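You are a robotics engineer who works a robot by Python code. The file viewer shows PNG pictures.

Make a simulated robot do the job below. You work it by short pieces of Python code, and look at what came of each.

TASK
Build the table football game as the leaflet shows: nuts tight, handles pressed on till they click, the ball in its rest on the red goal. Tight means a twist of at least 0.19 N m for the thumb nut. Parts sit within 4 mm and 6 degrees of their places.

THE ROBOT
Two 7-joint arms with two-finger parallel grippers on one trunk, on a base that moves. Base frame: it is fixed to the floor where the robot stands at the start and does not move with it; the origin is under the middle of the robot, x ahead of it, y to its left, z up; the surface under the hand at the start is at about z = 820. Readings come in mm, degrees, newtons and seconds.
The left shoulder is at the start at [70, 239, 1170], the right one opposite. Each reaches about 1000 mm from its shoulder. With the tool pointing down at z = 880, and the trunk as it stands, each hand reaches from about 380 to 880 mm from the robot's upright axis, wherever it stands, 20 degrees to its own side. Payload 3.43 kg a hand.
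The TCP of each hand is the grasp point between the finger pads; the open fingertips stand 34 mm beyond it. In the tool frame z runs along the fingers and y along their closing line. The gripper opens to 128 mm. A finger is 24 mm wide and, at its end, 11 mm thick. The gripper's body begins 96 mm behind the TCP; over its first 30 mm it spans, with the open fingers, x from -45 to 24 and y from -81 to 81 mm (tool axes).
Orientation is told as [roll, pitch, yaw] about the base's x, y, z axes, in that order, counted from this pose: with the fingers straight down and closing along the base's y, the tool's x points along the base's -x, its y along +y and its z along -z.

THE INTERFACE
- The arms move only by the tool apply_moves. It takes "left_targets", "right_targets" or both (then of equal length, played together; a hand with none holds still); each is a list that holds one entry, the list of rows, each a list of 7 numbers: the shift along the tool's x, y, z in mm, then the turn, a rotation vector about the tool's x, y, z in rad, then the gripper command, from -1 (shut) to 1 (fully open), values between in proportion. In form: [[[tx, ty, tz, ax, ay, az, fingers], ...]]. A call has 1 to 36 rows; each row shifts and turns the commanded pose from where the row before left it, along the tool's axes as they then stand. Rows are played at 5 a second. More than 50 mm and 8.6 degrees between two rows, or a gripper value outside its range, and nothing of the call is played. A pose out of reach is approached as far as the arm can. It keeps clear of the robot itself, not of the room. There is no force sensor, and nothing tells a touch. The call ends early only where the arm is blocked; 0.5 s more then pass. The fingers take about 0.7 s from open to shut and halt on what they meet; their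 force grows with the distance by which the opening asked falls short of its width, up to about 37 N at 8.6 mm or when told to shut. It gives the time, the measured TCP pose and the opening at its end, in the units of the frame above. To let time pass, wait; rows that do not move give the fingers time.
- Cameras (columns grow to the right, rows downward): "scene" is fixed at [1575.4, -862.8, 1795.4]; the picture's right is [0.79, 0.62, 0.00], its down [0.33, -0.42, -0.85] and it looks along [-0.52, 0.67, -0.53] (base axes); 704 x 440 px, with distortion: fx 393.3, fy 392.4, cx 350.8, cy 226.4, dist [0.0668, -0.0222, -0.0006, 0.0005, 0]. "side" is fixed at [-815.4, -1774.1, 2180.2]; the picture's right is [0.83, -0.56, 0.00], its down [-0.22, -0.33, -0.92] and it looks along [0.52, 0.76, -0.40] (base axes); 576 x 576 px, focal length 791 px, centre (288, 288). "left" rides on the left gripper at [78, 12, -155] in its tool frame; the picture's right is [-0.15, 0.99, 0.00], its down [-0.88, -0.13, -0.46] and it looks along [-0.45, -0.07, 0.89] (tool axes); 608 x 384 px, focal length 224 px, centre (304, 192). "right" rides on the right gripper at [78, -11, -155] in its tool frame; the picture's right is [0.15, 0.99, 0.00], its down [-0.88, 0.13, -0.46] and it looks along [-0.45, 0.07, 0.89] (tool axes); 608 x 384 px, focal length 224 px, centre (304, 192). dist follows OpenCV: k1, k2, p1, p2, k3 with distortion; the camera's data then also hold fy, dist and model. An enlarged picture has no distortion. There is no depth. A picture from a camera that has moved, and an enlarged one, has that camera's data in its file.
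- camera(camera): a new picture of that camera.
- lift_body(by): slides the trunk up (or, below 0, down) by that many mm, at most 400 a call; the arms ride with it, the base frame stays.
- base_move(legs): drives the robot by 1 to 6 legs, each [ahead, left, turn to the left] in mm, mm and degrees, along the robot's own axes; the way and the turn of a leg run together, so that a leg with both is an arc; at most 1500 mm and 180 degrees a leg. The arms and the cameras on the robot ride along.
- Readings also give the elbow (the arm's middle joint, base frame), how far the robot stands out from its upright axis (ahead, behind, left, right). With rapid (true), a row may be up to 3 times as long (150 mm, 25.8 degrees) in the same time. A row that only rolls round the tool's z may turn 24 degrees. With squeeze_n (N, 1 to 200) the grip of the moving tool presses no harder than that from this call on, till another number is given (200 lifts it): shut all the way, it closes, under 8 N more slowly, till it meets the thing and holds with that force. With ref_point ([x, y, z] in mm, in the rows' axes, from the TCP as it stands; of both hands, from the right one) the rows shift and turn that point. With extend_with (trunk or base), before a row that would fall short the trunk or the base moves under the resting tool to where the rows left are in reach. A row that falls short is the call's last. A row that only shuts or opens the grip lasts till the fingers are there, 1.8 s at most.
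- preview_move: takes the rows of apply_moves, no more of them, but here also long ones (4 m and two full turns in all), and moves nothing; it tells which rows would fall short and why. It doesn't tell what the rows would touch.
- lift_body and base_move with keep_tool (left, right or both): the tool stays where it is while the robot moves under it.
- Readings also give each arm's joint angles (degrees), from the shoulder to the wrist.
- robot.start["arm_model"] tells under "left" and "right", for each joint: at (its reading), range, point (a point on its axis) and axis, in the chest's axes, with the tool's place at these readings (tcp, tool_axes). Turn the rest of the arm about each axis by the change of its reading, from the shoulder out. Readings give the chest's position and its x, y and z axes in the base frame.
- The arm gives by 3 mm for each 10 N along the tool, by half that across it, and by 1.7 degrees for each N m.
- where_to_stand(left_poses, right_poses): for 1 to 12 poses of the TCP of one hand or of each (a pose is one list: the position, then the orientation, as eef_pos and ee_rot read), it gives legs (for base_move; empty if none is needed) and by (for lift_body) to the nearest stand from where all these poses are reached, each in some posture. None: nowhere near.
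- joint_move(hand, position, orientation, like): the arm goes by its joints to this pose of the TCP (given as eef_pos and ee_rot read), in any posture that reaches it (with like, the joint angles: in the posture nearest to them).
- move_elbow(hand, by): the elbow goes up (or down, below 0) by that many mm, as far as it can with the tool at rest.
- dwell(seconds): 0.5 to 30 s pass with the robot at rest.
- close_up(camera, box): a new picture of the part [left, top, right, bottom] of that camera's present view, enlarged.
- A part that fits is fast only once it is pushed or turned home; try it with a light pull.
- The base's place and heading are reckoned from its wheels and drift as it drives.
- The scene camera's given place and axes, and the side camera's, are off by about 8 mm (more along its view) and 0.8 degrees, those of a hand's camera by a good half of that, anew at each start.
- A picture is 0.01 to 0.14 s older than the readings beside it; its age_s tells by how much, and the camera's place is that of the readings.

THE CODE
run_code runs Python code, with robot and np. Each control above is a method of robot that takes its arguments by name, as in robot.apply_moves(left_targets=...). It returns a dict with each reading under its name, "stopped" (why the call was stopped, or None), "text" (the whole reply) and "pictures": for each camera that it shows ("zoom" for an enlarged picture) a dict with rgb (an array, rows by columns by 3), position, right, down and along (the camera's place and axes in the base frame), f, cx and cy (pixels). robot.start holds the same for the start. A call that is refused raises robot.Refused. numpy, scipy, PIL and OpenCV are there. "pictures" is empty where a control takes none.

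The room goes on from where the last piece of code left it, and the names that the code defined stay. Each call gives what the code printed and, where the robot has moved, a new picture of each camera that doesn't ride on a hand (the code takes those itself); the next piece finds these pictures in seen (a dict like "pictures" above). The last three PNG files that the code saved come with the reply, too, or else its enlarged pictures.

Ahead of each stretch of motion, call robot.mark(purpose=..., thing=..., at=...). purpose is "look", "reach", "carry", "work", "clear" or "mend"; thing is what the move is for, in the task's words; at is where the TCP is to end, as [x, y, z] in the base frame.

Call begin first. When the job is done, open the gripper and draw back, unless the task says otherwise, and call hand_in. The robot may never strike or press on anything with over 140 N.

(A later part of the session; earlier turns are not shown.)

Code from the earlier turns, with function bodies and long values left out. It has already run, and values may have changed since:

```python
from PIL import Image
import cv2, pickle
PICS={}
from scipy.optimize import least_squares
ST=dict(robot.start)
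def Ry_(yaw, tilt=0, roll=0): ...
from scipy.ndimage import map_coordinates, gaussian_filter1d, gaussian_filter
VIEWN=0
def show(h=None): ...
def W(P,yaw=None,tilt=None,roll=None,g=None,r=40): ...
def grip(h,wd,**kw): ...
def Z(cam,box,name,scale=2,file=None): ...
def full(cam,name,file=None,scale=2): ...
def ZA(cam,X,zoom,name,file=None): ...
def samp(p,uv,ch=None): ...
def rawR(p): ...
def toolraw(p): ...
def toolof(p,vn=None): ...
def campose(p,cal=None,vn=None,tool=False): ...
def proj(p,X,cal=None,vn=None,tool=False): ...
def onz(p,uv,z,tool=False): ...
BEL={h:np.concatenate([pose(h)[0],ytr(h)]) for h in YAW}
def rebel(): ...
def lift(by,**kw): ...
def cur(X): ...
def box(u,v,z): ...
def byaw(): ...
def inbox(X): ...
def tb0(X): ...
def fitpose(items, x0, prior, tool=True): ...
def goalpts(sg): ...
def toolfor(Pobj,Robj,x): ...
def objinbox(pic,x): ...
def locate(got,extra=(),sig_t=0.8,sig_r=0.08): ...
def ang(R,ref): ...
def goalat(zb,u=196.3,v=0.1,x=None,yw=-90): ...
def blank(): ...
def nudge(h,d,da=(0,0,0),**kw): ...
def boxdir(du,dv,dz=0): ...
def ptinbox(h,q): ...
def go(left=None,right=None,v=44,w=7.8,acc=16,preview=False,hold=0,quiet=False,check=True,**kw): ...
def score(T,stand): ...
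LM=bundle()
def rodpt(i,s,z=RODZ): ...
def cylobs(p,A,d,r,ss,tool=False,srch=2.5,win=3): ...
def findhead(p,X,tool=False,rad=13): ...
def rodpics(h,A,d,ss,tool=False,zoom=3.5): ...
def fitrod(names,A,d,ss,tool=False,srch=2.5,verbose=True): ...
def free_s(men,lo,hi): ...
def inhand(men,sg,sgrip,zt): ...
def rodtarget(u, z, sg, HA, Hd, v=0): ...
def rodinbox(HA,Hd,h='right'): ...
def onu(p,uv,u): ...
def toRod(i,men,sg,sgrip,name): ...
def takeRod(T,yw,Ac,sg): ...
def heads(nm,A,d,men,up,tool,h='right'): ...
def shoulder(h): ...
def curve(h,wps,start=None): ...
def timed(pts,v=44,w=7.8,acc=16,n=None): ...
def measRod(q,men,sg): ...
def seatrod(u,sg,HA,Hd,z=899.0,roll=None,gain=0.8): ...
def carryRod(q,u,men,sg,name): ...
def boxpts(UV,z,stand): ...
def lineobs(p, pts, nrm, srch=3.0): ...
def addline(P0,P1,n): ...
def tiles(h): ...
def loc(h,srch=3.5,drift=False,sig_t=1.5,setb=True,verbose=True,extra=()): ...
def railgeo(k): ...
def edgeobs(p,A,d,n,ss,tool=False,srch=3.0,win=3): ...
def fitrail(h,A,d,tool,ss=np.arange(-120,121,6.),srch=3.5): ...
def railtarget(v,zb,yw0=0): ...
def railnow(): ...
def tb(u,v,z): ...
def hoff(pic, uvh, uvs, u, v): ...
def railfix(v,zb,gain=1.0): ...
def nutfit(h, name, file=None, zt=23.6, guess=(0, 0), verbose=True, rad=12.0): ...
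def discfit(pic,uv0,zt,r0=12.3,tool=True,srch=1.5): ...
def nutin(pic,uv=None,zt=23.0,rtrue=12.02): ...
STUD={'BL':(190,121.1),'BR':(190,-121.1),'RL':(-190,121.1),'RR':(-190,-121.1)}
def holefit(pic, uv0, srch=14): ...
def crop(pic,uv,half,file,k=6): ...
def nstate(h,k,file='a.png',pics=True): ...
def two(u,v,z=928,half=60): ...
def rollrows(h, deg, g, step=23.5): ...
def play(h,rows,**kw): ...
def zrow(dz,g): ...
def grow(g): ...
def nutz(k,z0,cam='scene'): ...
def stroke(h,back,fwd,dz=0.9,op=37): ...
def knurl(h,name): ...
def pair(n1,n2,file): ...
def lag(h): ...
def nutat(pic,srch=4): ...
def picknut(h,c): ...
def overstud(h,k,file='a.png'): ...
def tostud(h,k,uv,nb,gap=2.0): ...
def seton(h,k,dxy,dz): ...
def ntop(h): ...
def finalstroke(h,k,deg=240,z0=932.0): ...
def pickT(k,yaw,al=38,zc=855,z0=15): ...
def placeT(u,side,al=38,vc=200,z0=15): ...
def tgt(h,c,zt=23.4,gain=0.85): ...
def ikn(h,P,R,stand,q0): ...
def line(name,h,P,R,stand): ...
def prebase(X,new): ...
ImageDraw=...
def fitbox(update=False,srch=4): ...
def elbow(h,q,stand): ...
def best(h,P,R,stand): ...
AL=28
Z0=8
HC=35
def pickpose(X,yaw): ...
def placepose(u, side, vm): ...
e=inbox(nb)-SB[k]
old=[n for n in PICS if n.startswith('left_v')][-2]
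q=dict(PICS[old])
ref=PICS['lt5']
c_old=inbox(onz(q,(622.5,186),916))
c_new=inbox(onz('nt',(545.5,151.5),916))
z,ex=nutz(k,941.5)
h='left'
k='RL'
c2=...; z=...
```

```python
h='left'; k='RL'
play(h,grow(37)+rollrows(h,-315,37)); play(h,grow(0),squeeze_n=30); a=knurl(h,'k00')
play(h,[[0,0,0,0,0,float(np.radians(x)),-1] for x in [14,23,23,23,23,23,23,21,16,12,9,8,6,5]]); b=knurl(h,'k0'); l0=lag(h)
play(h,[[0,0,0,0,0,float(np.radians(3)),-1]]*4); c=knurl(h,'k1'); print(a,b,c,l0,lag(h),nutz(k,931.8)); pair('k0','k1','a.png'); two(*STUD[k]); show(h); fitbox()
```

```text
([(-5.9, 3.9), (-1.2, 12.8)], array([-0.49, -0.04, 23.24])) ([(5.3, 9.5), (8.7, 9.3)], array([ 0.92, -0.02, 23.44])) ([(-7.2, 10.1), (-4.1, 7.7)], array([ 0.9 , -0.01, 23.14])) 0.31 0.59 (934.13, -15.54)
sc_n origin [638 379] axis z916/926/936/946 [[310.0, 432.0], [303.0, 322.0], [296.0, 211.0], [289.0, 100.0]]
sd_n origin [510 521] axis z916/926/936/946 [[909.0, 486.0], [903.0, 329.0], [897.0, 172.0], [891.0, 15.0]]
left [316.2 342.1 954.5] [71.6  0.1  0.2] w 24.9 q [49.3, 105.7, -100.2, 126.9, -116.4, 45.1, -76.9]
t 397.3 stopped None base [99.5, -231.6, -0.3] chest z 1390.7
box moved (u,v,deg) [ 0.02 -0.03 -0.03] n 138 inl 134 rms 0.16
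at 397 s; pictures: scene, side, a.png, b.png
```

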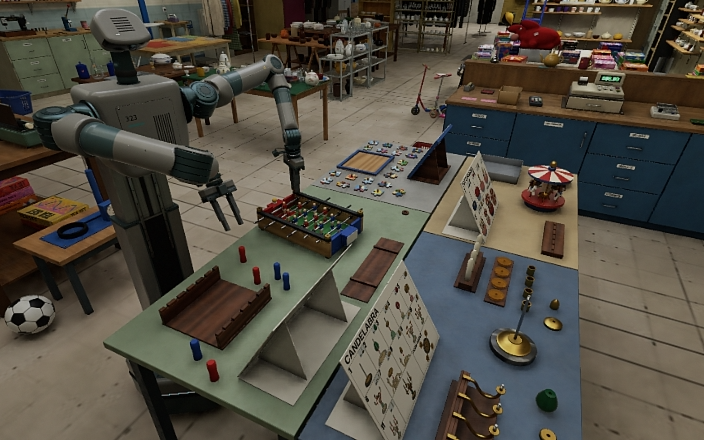

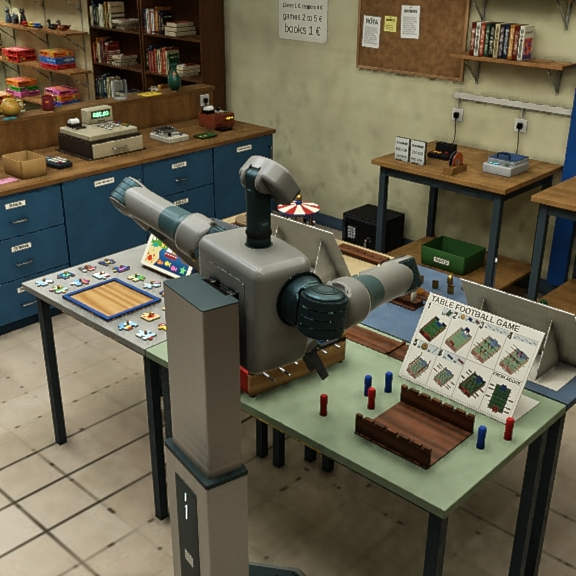

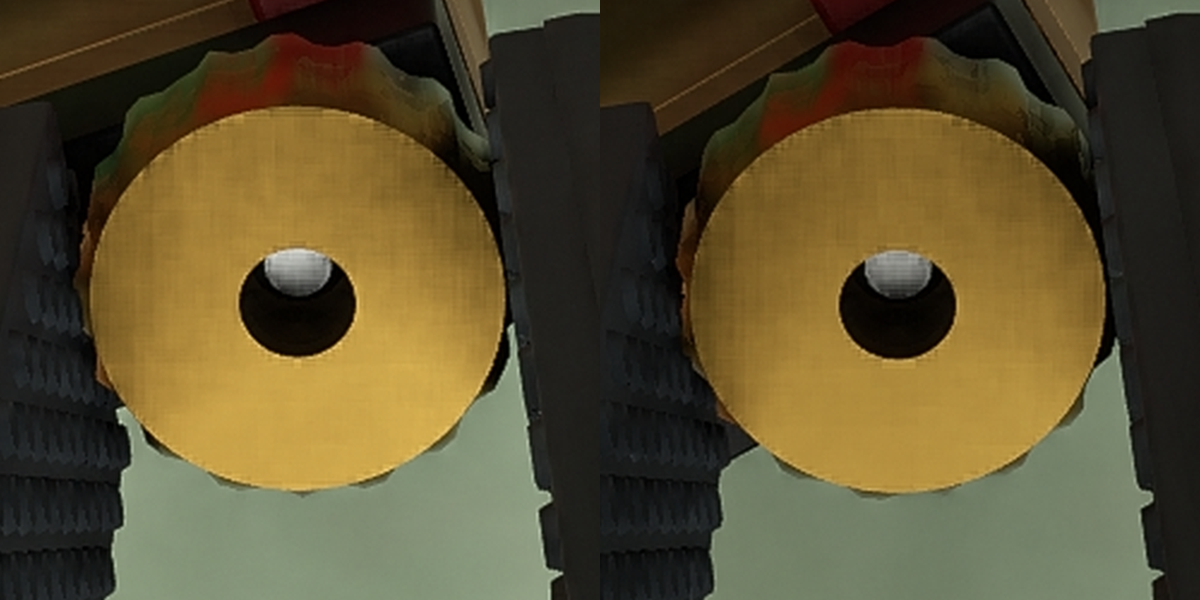

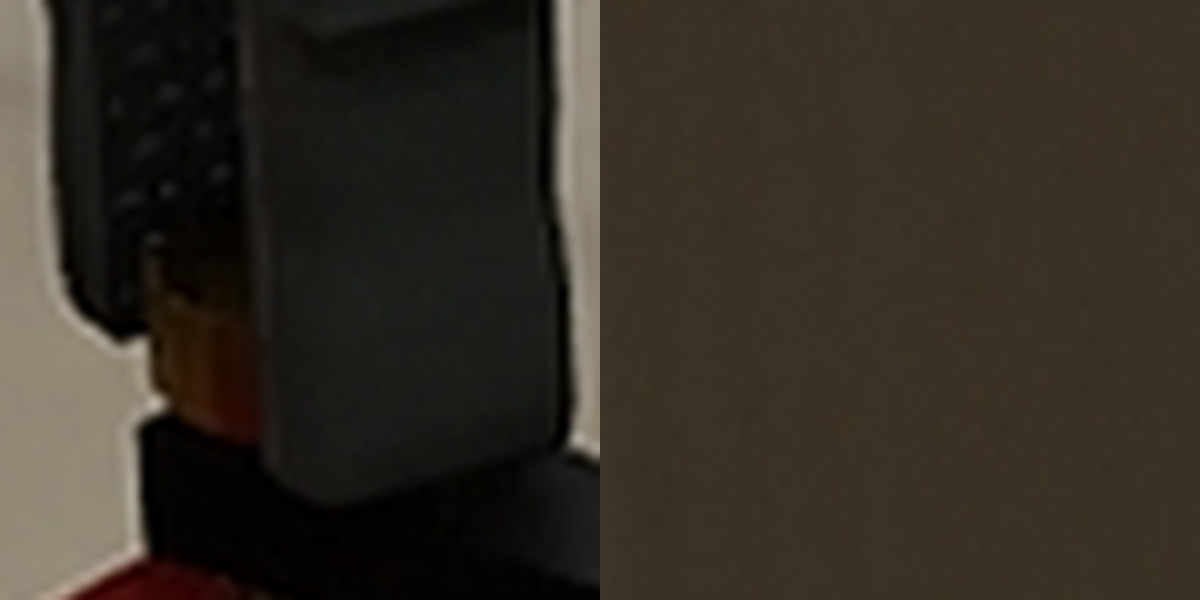

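```python
from scipy.spatial import cKDTree
PH=np.array([0,4,8,12,16,20,24,28,32,36,40,44,48,52,56,60,64,66,70.]); PD=np.array([24,23.7,23.2,22.7,22.2,21.7,21.2,20.9,21.3,21.8,22.4,23,23.5,23.7,23.6,23.4,23.2,23.1,19.5])
def hmodel():
    hs=np.unique(np.concatenate([np.arange(0,70.1,1.0),PH])); r=np.interp(hs,PH,PD)/2; ph=np.radians(np.arange(0,360,3.))
    return np.stack([r[:,None]*np.cos(ph),r[:,None]*np.sin(ph),hs[:,None]+0*ph],-1)
HM=hmodel()
def frame(ax):
    ax=ax/np.linalg.norm(ax); a=np.cross(ax,[0.3,0.9,0.31]); a/=np.linalg.norm(a); return np.stack([a,np.cross(ax,a),ax],1)
def chroma(c,col):
    l=np.log(c+8); return l[...,0]-l[...,1] if col=='R' else l[...,2]-l[...,0]
def occluded(X,C,h):
    # X (N,3), C: in the tool frame; fingers and body as boxes
    w=ST[h+'_grip_width']/2+0.3; out=np.zeros(len(X),bool)
    for lo,hi in(([-13,w,-100],[13,w+12,35]),([-13,-w-12,-100],[13,-w,35]),([-13,w,-100],[13,w+20,-3]),([-13,-w-20,-100],[13,-w,-3]),([-46,-82,-128],[25,82,-94])):
        d=C-X; t1=(np.array(lo)-X)/d; t2=(np.array(hi)-X)/d; a=np.minimum(t1,t2).max(1); b=np.maximum(t1,t2).min(1); out|=(b>a)&(b>0)&(a<1)
    return out
def silobs(pic,M,ax,col,srch=2.5,tool=False,T=None,step=1.0):
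    # M mouth centre, ax mouth->closed end, in the frame that proj() takes; T=(hand,P,R) in that frame for occlusion
    p=PICS[pic]; F=frame(ax); G=HM@F.T+M; uv=proj(p,G,tool=tool); C,R=campose(p,tool=tool)
    k=p['f']*p['scale']/((M+35*ax-C)@R[:,2]); o=uv.reshape(-1,2).min(0)-5; ss=12/k*1.0
    sz=((uv.reshape(-1,2).max(0)+5-o)*ss).astype(int)+2; m=np.zeros((sz[1],sz[0]),'u1')
    for i in range(len(uv)-1): cv2.fillConvexPoly(m,cv2.convexHull(((np.vstack([uv[i],uv[i+1]])-o)*ss).round().astype('i4')),1)
    ct=max(cv2.findContours(m,cv2.RETR_EXTERNAL,cv2.CHAIN_APPROX_NONE)[0],key=len)[:,0].astype(float); ct=gaussian_filter1d(ct,7,axis=0,mode='wrap'); tg=np.roll(ct,-4,0)-np.roll(ct,4,0)
    nn=np.stack([tg[:,1],-tg[:,0]],1); nn/=np.linalg.norm(nn,axis=1)[:,None]
    if ((ct-ct.mean(0))*nn).sum()<0: nn=-nn
    ct=ct[::int(12*step)]/ss+o; nn=nn[::int(12*step)]; U=uv.reshape(-1,2); tr=cKDTree(U); idx=[]
    for c,n in zip(ct,nn):
        j=np.array(tr.query_ball_point(c,0.9*k) or [tr.query(c)[1]]); idx.append(j[np.argmax(U[j]@n-0.05*np.abs((U[j]-c)@[n[1],-n[0]]))])
    idx=np.array(idx); Q=HM.reshape(-1,3)[idx]; Xw=G.reshape(-1,3)[idx]; c0=U[idx]; ok=np.ones(len(idx),bool)
    if T is not None:
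        hh,Pt,Rt=T; nw=np.stack([R[:,0],R[:,1]]); 
        for e in(-0.8,0.0,0.8): ok&=~occluded((Xw+e*nn@nw-Pt)@Rt,(C-Pt)@Rt,hh)
    t=np.arange(-srch*k-9,srch*k+9,0.5); out=[]
    for i in np.where(ok)[0]:
        pr=samp(p,c0[i]+t[None,:,None]*nn[i]+np.array([-1.5,0,1.5])[:,None,None]*np.array([nn[i,1],-nn[i,0]])).mean(0)
        if np.isnan(pr).any(): continue
        f=chroma(pr,col); th=0.75 if col=='R' else 0.7; ins=f>th; cand=np.where(ins[:-1]&~ins[1:])[0]; cand=cand[(cand>=12)&(cand<len(t)-13)]
        if not len(cand): continue
        j=cand[np.argmin(abs(t[cand]))]
        for it in range(2):
            if j<10 or j>len(t)-11: break
            ci,co=pr[j-9:j-5].mean(0),pr[j+6:j+10].mean(0); w=(pr[j-8:j+9]-co)@(ci-co)/((ci-co)@(ci-co)+1e-6); cr=np.where((w[:-1]>=.5)&(w[1:]<.5))[0]
            if not len(cr): j=-1; break
            c=cr[np.argmin(abs(cr-8))]; te=t[j-8+c]+0.5*(w[c]-.5)/(w[c]-w[c+1]); j=j-8+c
        if j<10 or j>len(t)-11 or chroma(ci,col)<th or chroma(co,col)>th: continue
        out.append((Q[i]@F.T-ax*Q[i,2],Q[i,2],c0[i]+te*nn[i],nn[i],k))
    return out
def silres(pic,obs,M,ax,tool=False,off=(0,0),dr=0):
    rad=np.array([o[0] for o in obs]); hh=np.array([o[1] for o in obs]); rl=np.linalg.norm(rad,axis=1)[:,None]; rad=rad-np.outer(rad@ax,ax); rad=rad/np.linalg.norm(rad,axis=1)[:,None]*(rl+dr)
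    uv=proj(pic,M+rad+hh[:,None]*ax,tool=tool)+off; return ((np.array([o[2] for o in obs])-uv)*np.array([o[3] for o in obs])).sum(1)/obs[0][4]
def drawobs(pic,obs,file):
    p=PICS[pic]; im=Image.fromarray(p['rgb']); im=im.resize((im.width*p['scale'],im.height*p['scale']),Image.LANCZOS); d=ImageDraw.Draw(im)
    for o in obs: d.ellipse([o[2][0]-1,o[2][1]-1,o[2][0]+1,o[2][1]+1],fill=(255,255,0))
    im.save(file)
def standfit(h,X,col,zoom=2.5,file='a.png',srch=5,fixz=True):
    M=np.array([X[0],X[1],819.7]); up=np.array([0,0,1.]); ZA(h,M+[0,0,35],zoom,'hs'); P,R=toolof('hs')
    for it in range(3):
        obs=silobs('hs',M,up,col,srch if it==0 else 1.5,T=(h,P,R))
        s=least_squares(lambda x:np.concatenate([silres('hs',obs,M+x,up)/0.15,[(M[2]+x[2]-819.7)/0.5]]),np.zeros(3),loss='soft_l1'); M=M+s.x
    if file: drawobs('hs',obs,file)
    print('standing at',M.round(2),'n',len(obs),'rms %.2f'%(s.fun[:-1].std()*.15),'sd',np.sqrt(np.diag(np.linalg.inv(s.jac.T@s.jac))).round(2)); return M,obs
M,obs=standfit('right',cur(LM['hR1']),'R'); print(cur(LM['hR1']))
full('right','rf','b.png')
# profile from the side camera's pictures
acc=[]
for pic,k,col in(('h1','hR1','R'),('h1','hB2','B'),('h2','hR1','R'),('h2','hR2','R'),('h2','hB1','B'),('h3','hR3','R'),('h3','hB3','B')):
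    Mm=np.array([LM[k][0],LM[k][1],819.7]); up=np.array([0,0,1.])
    for it in range(2):
        o=silobs(pic,Mm,up,col,2.0); s=least_squares(lambda x:np.concatenate([silres(pic,o,Mm+x,up)/0.15,x/[1,1,.3]]),np.zeros(3),loss='soft_l1'); Mm=Mm+s.x
    r=silres(pic,o,Mm,up); acc+=[(q[1],e) for q,e in zip(o,r)]; print(pic,k,Mm.round(1),len(o),r.std().round(2))
acc=np.array(acc); print([(int(x),round(float(np.median(acc[abs(acc[:,0]-x)<=1.5,1])),2)) for x in PH if (abs(acc[:,0]-x)<=1.5).any()])
```

```text
standing at [ 458.38 -110.13  820.12] n 144 rms 0.25 sd [0.21 0.03 0.33]
[ 459.3  -110.12  889.52]
h1 hR1 [ 459.4 -109.8  819.8] 170 0.27
h1 hB2 [ 716.9 -116.7  819.8] 171 0.28
h2 hR1 [ 461.8 -110.7  821.2] 165 0.28
h2 hR2 [ 609.1 -163.9  821. ] 162 0.3
h2 hB1 [649.6 -98.  821.8] 163 0.26
h3 hR3 [ 841.3 -518.   823.7] 151 0.32
h3 hB3 [ 739.5 -503.3  822.4] 154 0.33
[(0, -0.09), (4, 0.56), (8, 0.58), (12, 0.57), (16, 0.58), (20, 0.56), (24, 0.57), (28, 0.44), (32, 0.37), (36, 0.4), (40, 0.41), (44, 0.41), (48, 0.45), (52, 0.48), (56, 0.4), (60, 0.37), (64, 0.37), (66, 0.3), (70, -0.15)]
at 397 s; pictures: a.png, b.png
```

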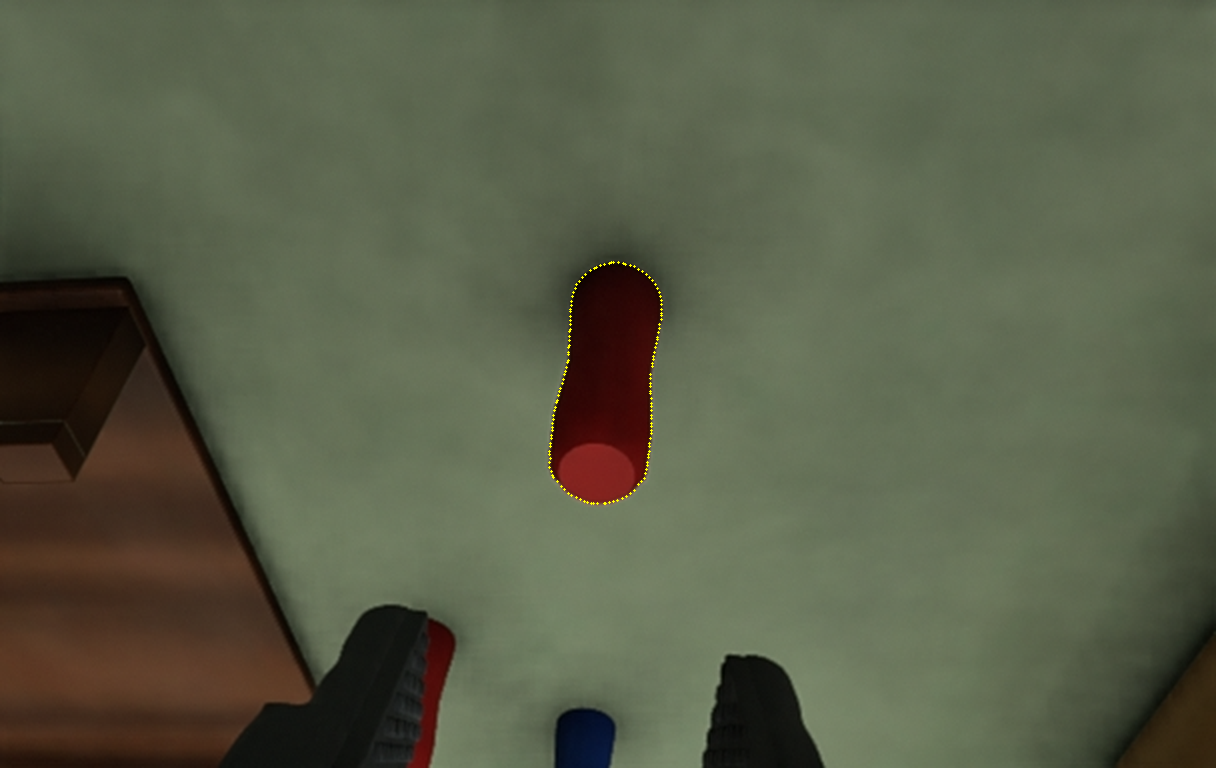

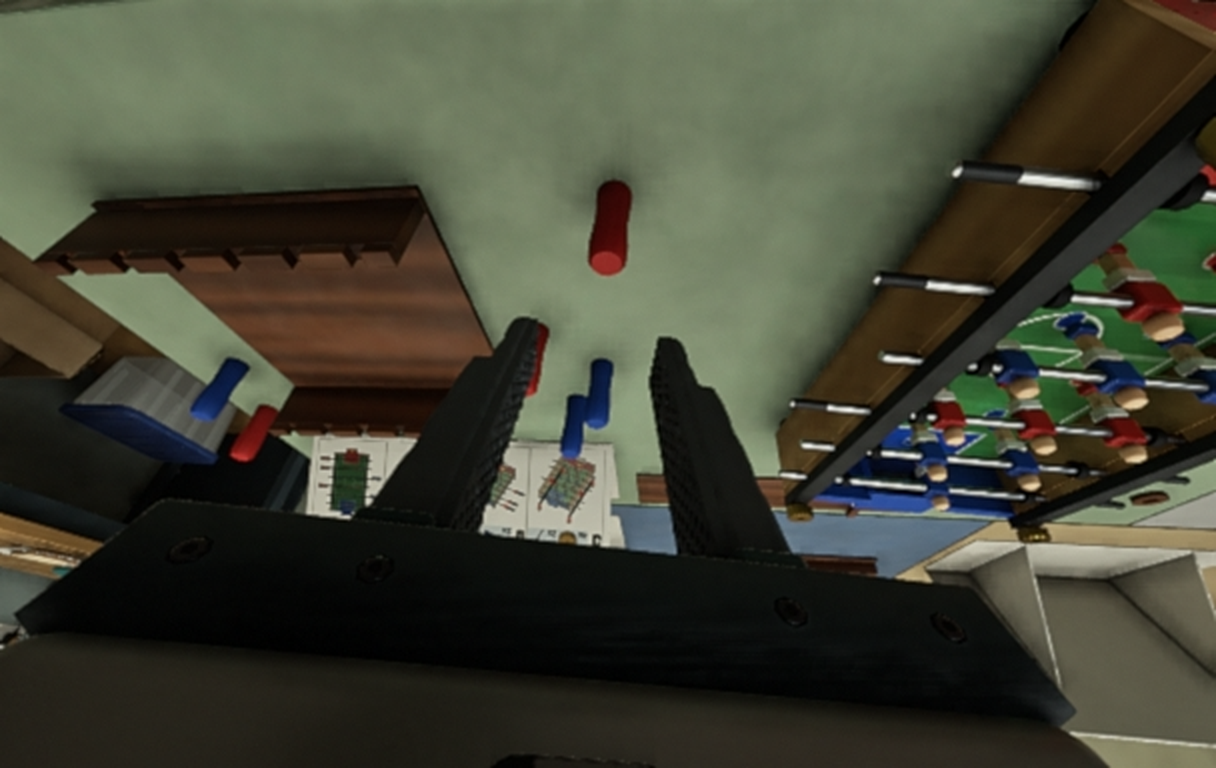

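```python
PD[1:-1]+=2*np.interp(PH[1:-1],[4,24,28,64,66],[.55,.55,.42,.38,.3]); PD[0]=24.6; HM=hmodel()
RU={'redK':-155.2,'red2':-93.1,'blue3':-31.04,'red3':31.04,'blue2':93.1,'blueK':155.2}
h='left'; robot.mark(purpose='clear',thing='thumb nut',at=[float(x) for x in BEL[h][:3]+[0,0,25]])
play(h,grow(40),squeeze_n=200)
P=BEL[h][:3]; S=box(RU['redK'],147,948); Pp=pickpose(M,0); zt=Ry_(0,AL)[:,2]
robot.mark(purpose='reach',thing='red handle',at=[float(x) for x in Pp])
go(left=[W([P[0],P[1],982],75,r=12),W([S[0],S[1],982],byaw()+90,g=28,r=15),W(S,byaw()+90,0,0)],
   right=[W(Pp-zt*55,0,AL,0,r=40),W(Pp,0,AL,0)],v=30)
M2,obs=standfit('right',M,'R',zoom=3,srch=3)
P,R=toolof('hs'); print('crossing in tool',(M2+[0,0,HC]-P)@R)
loc('left',setb=False); ZA('left',box(RU['redK'],145,900),3,'ls','b.png')
```

```text
left n 8 err [-1.67  0.11 -1.2 ] [-0.1  0.2 -0. ]
left [346.5 369.2 946.8] [93.7  0.2 -0. ] w 28.2 q [50.9, 103.0, -98.5, 120.2, -110.0, 46.1, -61.2]
t 400.4 stopped None base [99.4, -231.6, -0.3] chest z 1390.3
right n 8 err [-0.62  0.03  0.34] [ 0.2  0.  -0.2]
right [ 454.  -110.1  862.1] [ 0.2 28.  -0.2] w 50.0 q [66.1, -12.7, -128.0, 108.0, -143.8, 90.4, -41.8]
t 400.4 stopped None base [99.4, -231.6, -0.3] chest z 1390.3
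standing at [ 460.18 -109.46  818.81] n 167 rms 0.17 sd [0.1  0.02 0.07]
crossing in tool [-1.54  0.    9.81]
left loc n 78 inl 77 fix [ 0.37 -1.39  0.53 -0.    0.07  0.18] sd [0.13 0.15 0.34] drift [ 0.54 -1.45 -0.16] actual-cmd [-1.8  -0.65 -0.13  0.12  0.14  0.15]
at 400 s; pictures: scene, side, a.png, b.png
```

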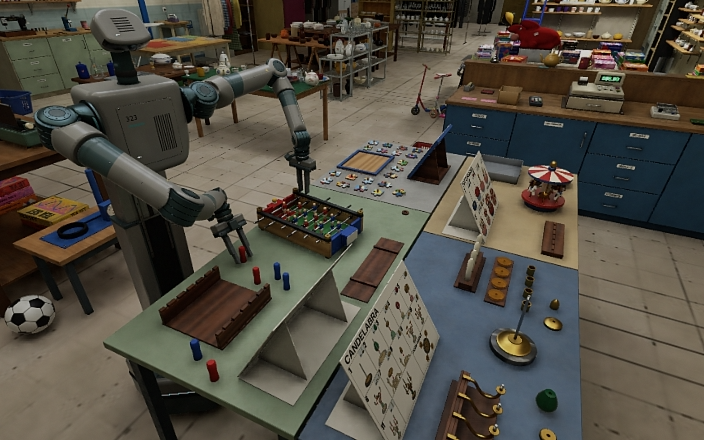

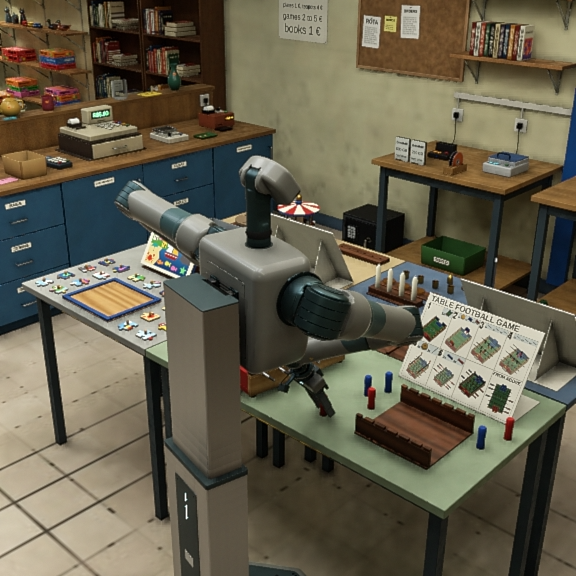

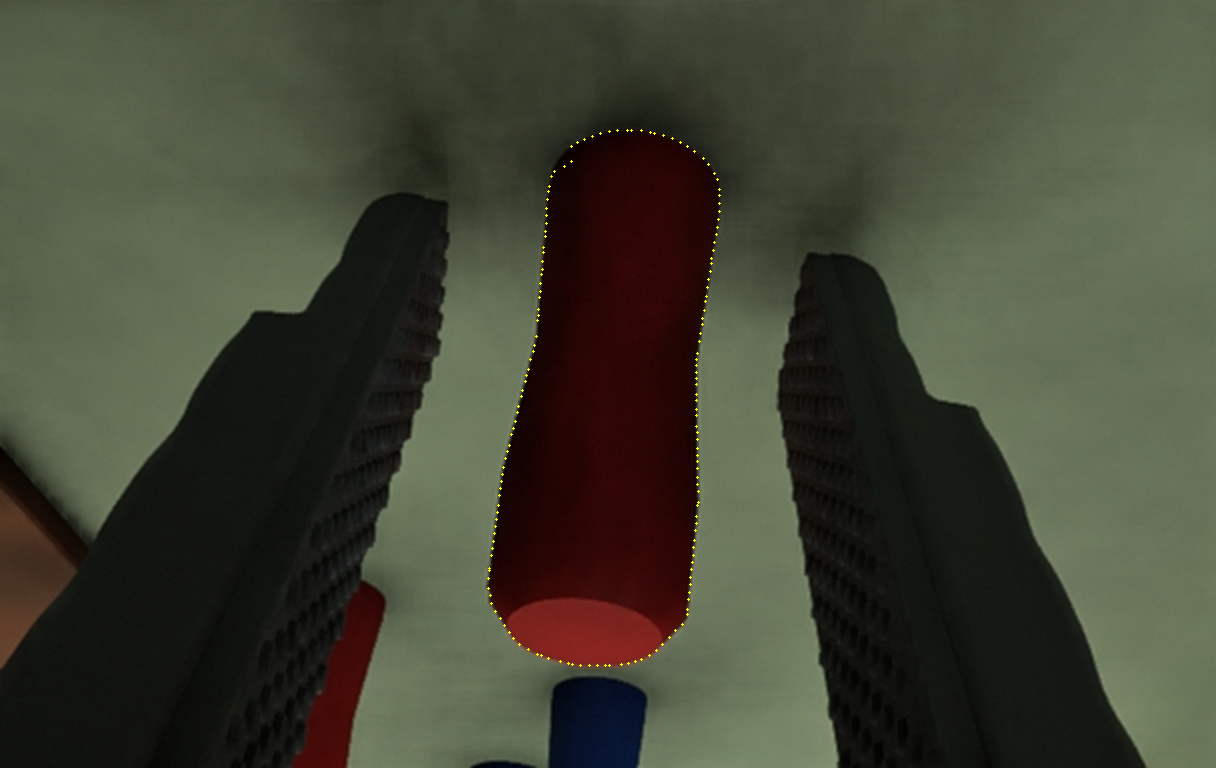

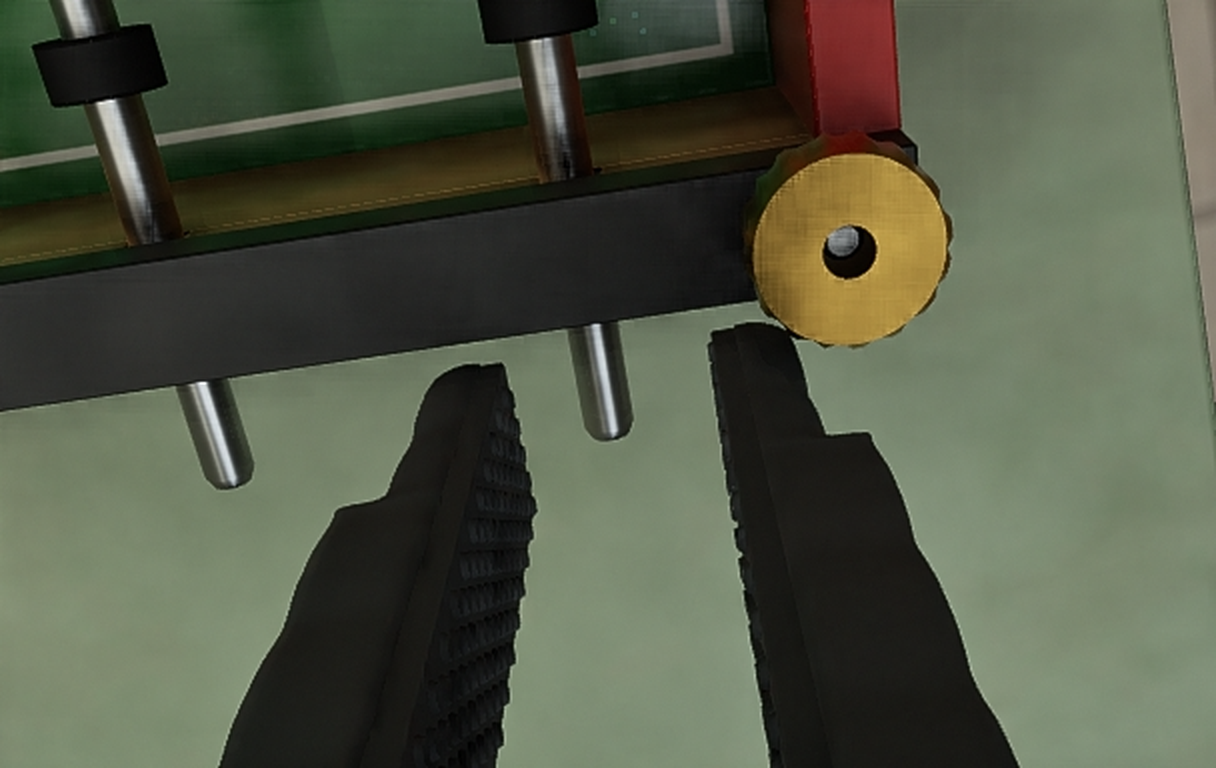

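```python
def rodend(h,name,side,file=None):
    # plain end of a rod as seen by the steadying hand: u of its axis and v of its end (box frame)
    loc(h,setb=False,verbose=False); u=RU[name]; ZA(h,box(u,side*145,900),4,'ls',file); p=PICS['ls']
    o=[q for q in cylobs('ls',box(u,0,899.7),boxdir(0,side),4.0,[141,143,145,147],srch=2.5,win=1.5)]
    us=[inbox(onz('ls',proj('ls',q[4]),899.7))[0] for q in o]; uu=float(np.median(us))
    vs=np.arange(140,175,0.05); pr=np.mean([samp(p,proj(p,np.array([box(uu+du,side*v,899.7) for v in vs]))) for du in(-.5,0,.5)],0)
    f=chroma(pr,'R'); g=np.linalg.norm(gaussian_filter1d(np.log(pr+10),4,axis=0,order=1),axis=1); i=np.where(g>0.25*np.nanmax(g))[0][-1]; i=i-12+np.argmax(g[i-12:i+1])
    P,R=toolof('ls'); print(name,'u',np.round(us,2),'far edge v %.1f'%vs[i],'tcp in box',inbox(P).round(2)); return uu,vs[i],inbox(P)
uu,ve,T=rodend('left','redK',1)
tl=BEL['left'][:3]+boxdir(0.9*(uu-T[0]),145.5-T[1],920-T[2])
robot.mark(purpose='reach',thing='red rod',at=[float(x) for x in tl])
go(left=[W(tl,g=22)],v=12,acc=8,quiet=True)
robot.mark(purpose='reach',thing='red handle',at=[float(x) for x in BEL['right'][:3]])
grip('right',0)
uu,ve,T=rodend('left','redK',1,'b.png')
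def handfit(h,col,M0=None,ax0=None,file='a.png'):
    al=np.radians(AL); ax=np.array([-np.sin(al),0,-np.cos(al)]) if ax0 is None else ax0; M=np.array([0,0,Z0])-ax*HC if M0 is None else M0
    f=full(h,'_f',None,1); c=proj(f,M+ax*35,tool=True); Z(h,[round(c[0]-110),round(c[1]-69.5),round(c[0]+110),round(c[1]+69.5)],'hh'); a0=np.arctan2(-ax[0],-ax[2])
    def unp(x): return M+x[:3],np.array([-np.sin(a0+x[3])*np.cos(x[4]),np.sin(x[4]),-np.cos(a0+x[3])*np.cos(x[4])])
    x=np.zeros(5)
    for it in range(3):
        obs=silobs('hh',*unp(x),col,3 if it==0 else 1.2,tool=True,T=(h,np.zeros(3),np.eye(3)))
        s=least_squares(lambda x:np.concatenate([silres('hh',obs,*unp(x),tool=True)/0.15,x[:3]/3,x[3:]/np.radians(2)]),x,loss='soft_l1'); x=s.x
    if file: drawobs('hh',obs,file)
    Mn,an=unp(x); sd=np.sqrt(np.diag(np.linalg.inv(s.jac.T@s.jac)))
    print('in hand: mouth',Mn.round(2),'angle %.2f side %.2f'%(np.degrees(a0+x[3]),np.degrees(x[4])),'n',len(obs),'rms %.2f'%(s.fun[:-5].std()*.15),'sd',sd[:3].round(2),np.degrees(sd[3:]).round(2)); return Mn,an
P,R=toolof('hs'); print('before grip: mouth',(M2-P)@R,'axis',R[2])
HH={}; HH['right']=handfit('right','R')
```

```text
redK u [-154.45 -154.45 -154.45 -154.45] far edge v 154.9 tcp in box [-157.03  146.48  947.84]
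right [ 453.  -109.2  862.1] [ 0.2 27.9 -0.3] w 23.5 q [66.1, -12.8, -127.9, 107.9, -143.6, 90.3, -41.9]
t 402.5 stopped None base [99.4, -231.6, -0.3] chest z 1390.7
redK u [-154.55 -154.55 -154.55 -154.55] far edge v 155.1 tcp in box [-152.03  144.73  921.68]
before grip: mouth [14.89  0.12 40.72] axis [-0.47 -0.   -0.88]
in hand: mouth [14.61  0.05 40.08] angle 27.46 side -0.17 n 74 rms 0.18 sd [0.07 0.05 0.41] [0.7  0.09]
at 403 s; pictures: scene, side, b.png, a.png
```

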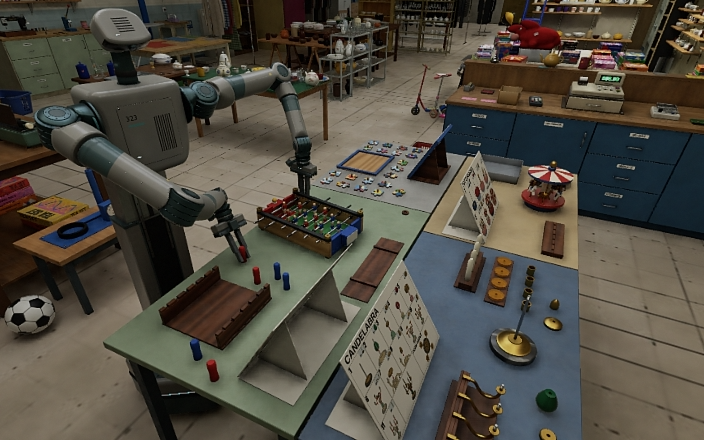

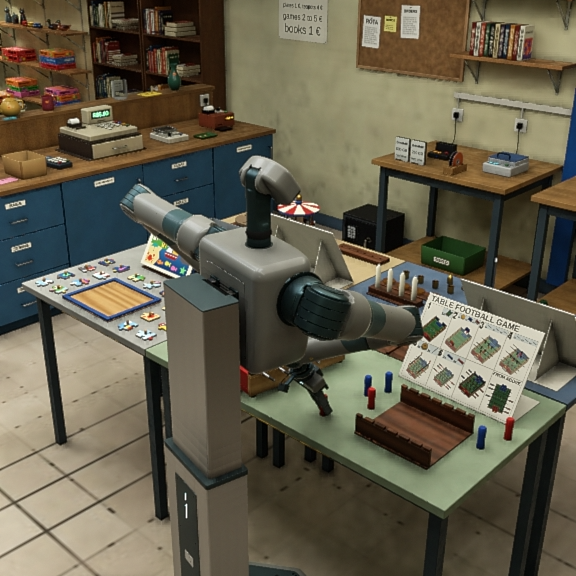

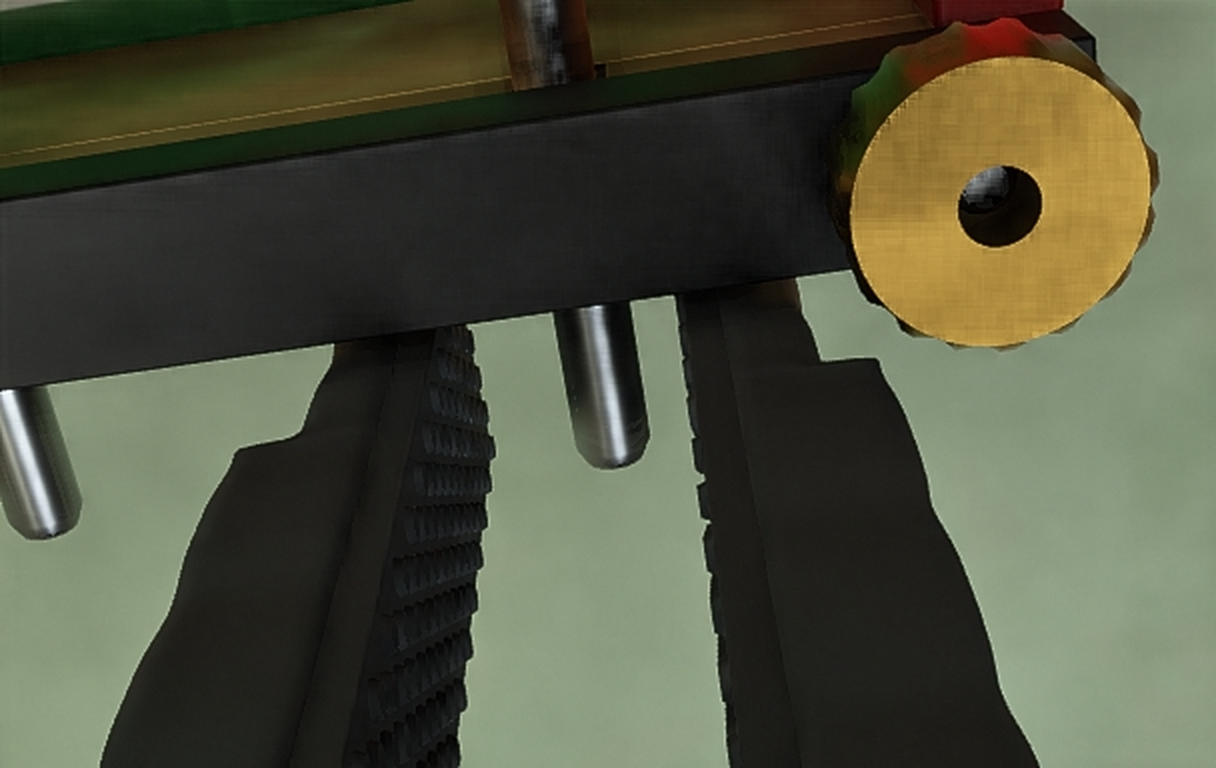

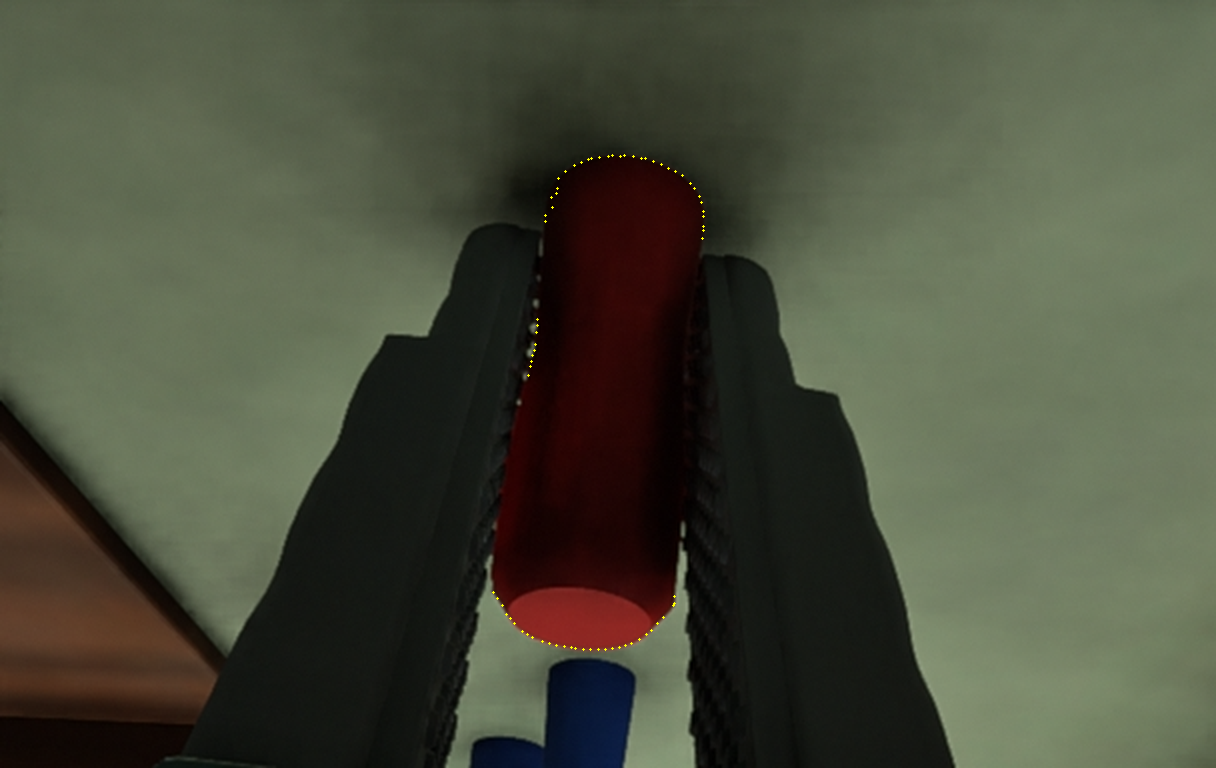

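```python
def mouthpose(h,u,side,vm,z=899.7):
    M,ax=HH[h]; al=np.degrees(np.arctan2(-ax[0],-ax[2])); a=[byaw()+90*side,-(90-al),0]
    return box(u,side*vm,z)-Ry_(*a)@M,a
HH['right']=(np.array([14.7,0.05,40.3]),np.array([-np.sin(np.radians(27.7)),0,-np.cos(np.radians(27.7))]))
Pf,af=mouthpose('right',-155,-1,201); P=BEL['right'][:3]
path=[W(P+[0,0,55],-3,AL-3,0,r=35),W(Pf+boxdir(0,-35,10),*af,r=25),W(Pf,*af)]
tl=BEL['left'][:3]+boxdir(0.75*(uu-T[0]),0.5,0)
robot.mark(purpose='carry',thing='red handle',at=[float(x) for x in Pf])
go(right=path,left=[W(tl)]); print(ST['right_elbow'] if 'right_elbow' in ST else [k for k in ST if 'elbow' in k])
uu,ve,T=rodend('left','redK',1)
full('right','rf','a.png'); ZA('scene',tb(-155,-200,900),6,'sc','b.png'); ZA('side',tb(-155,-200,900),6,'sd','c.png')
```

```text
left n 21 err [-0.85 -0.65 -0.46] [ 0.  -0.   0.1]
left [347.8 368.  919.7] [93.8 -0.   0.1] w 22.2 q [49.3, 99.9, -100.5, 117.4, -112.1, 42.8, -59.4]
t 407.2 stopped None base [99.4, -231.6, -0.3] chest z 1390.7
right n 21 err [-1.6   0.45 -0.22] [-0.2  0.1 -0.3]
right [372.6 -20.1 905.2] [-86.4 -62.2  -0.3] w 23.5 q [22.0, 17.0, -80.6, 110.8, -139.2, 36.2, -18.2]
t 407.2 stopped None base [99.4, -231.6, -0.3] chest z 1390.7
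[330.1, -564.9, 1005.8]
redK u [-154.55 -154.55 -154.55 -154.55] far edge v 155.1 tcp in box [-156.49  146.01  920.63]
at 407 s; pictures: scene, side, a.png, b.png, c.png
```

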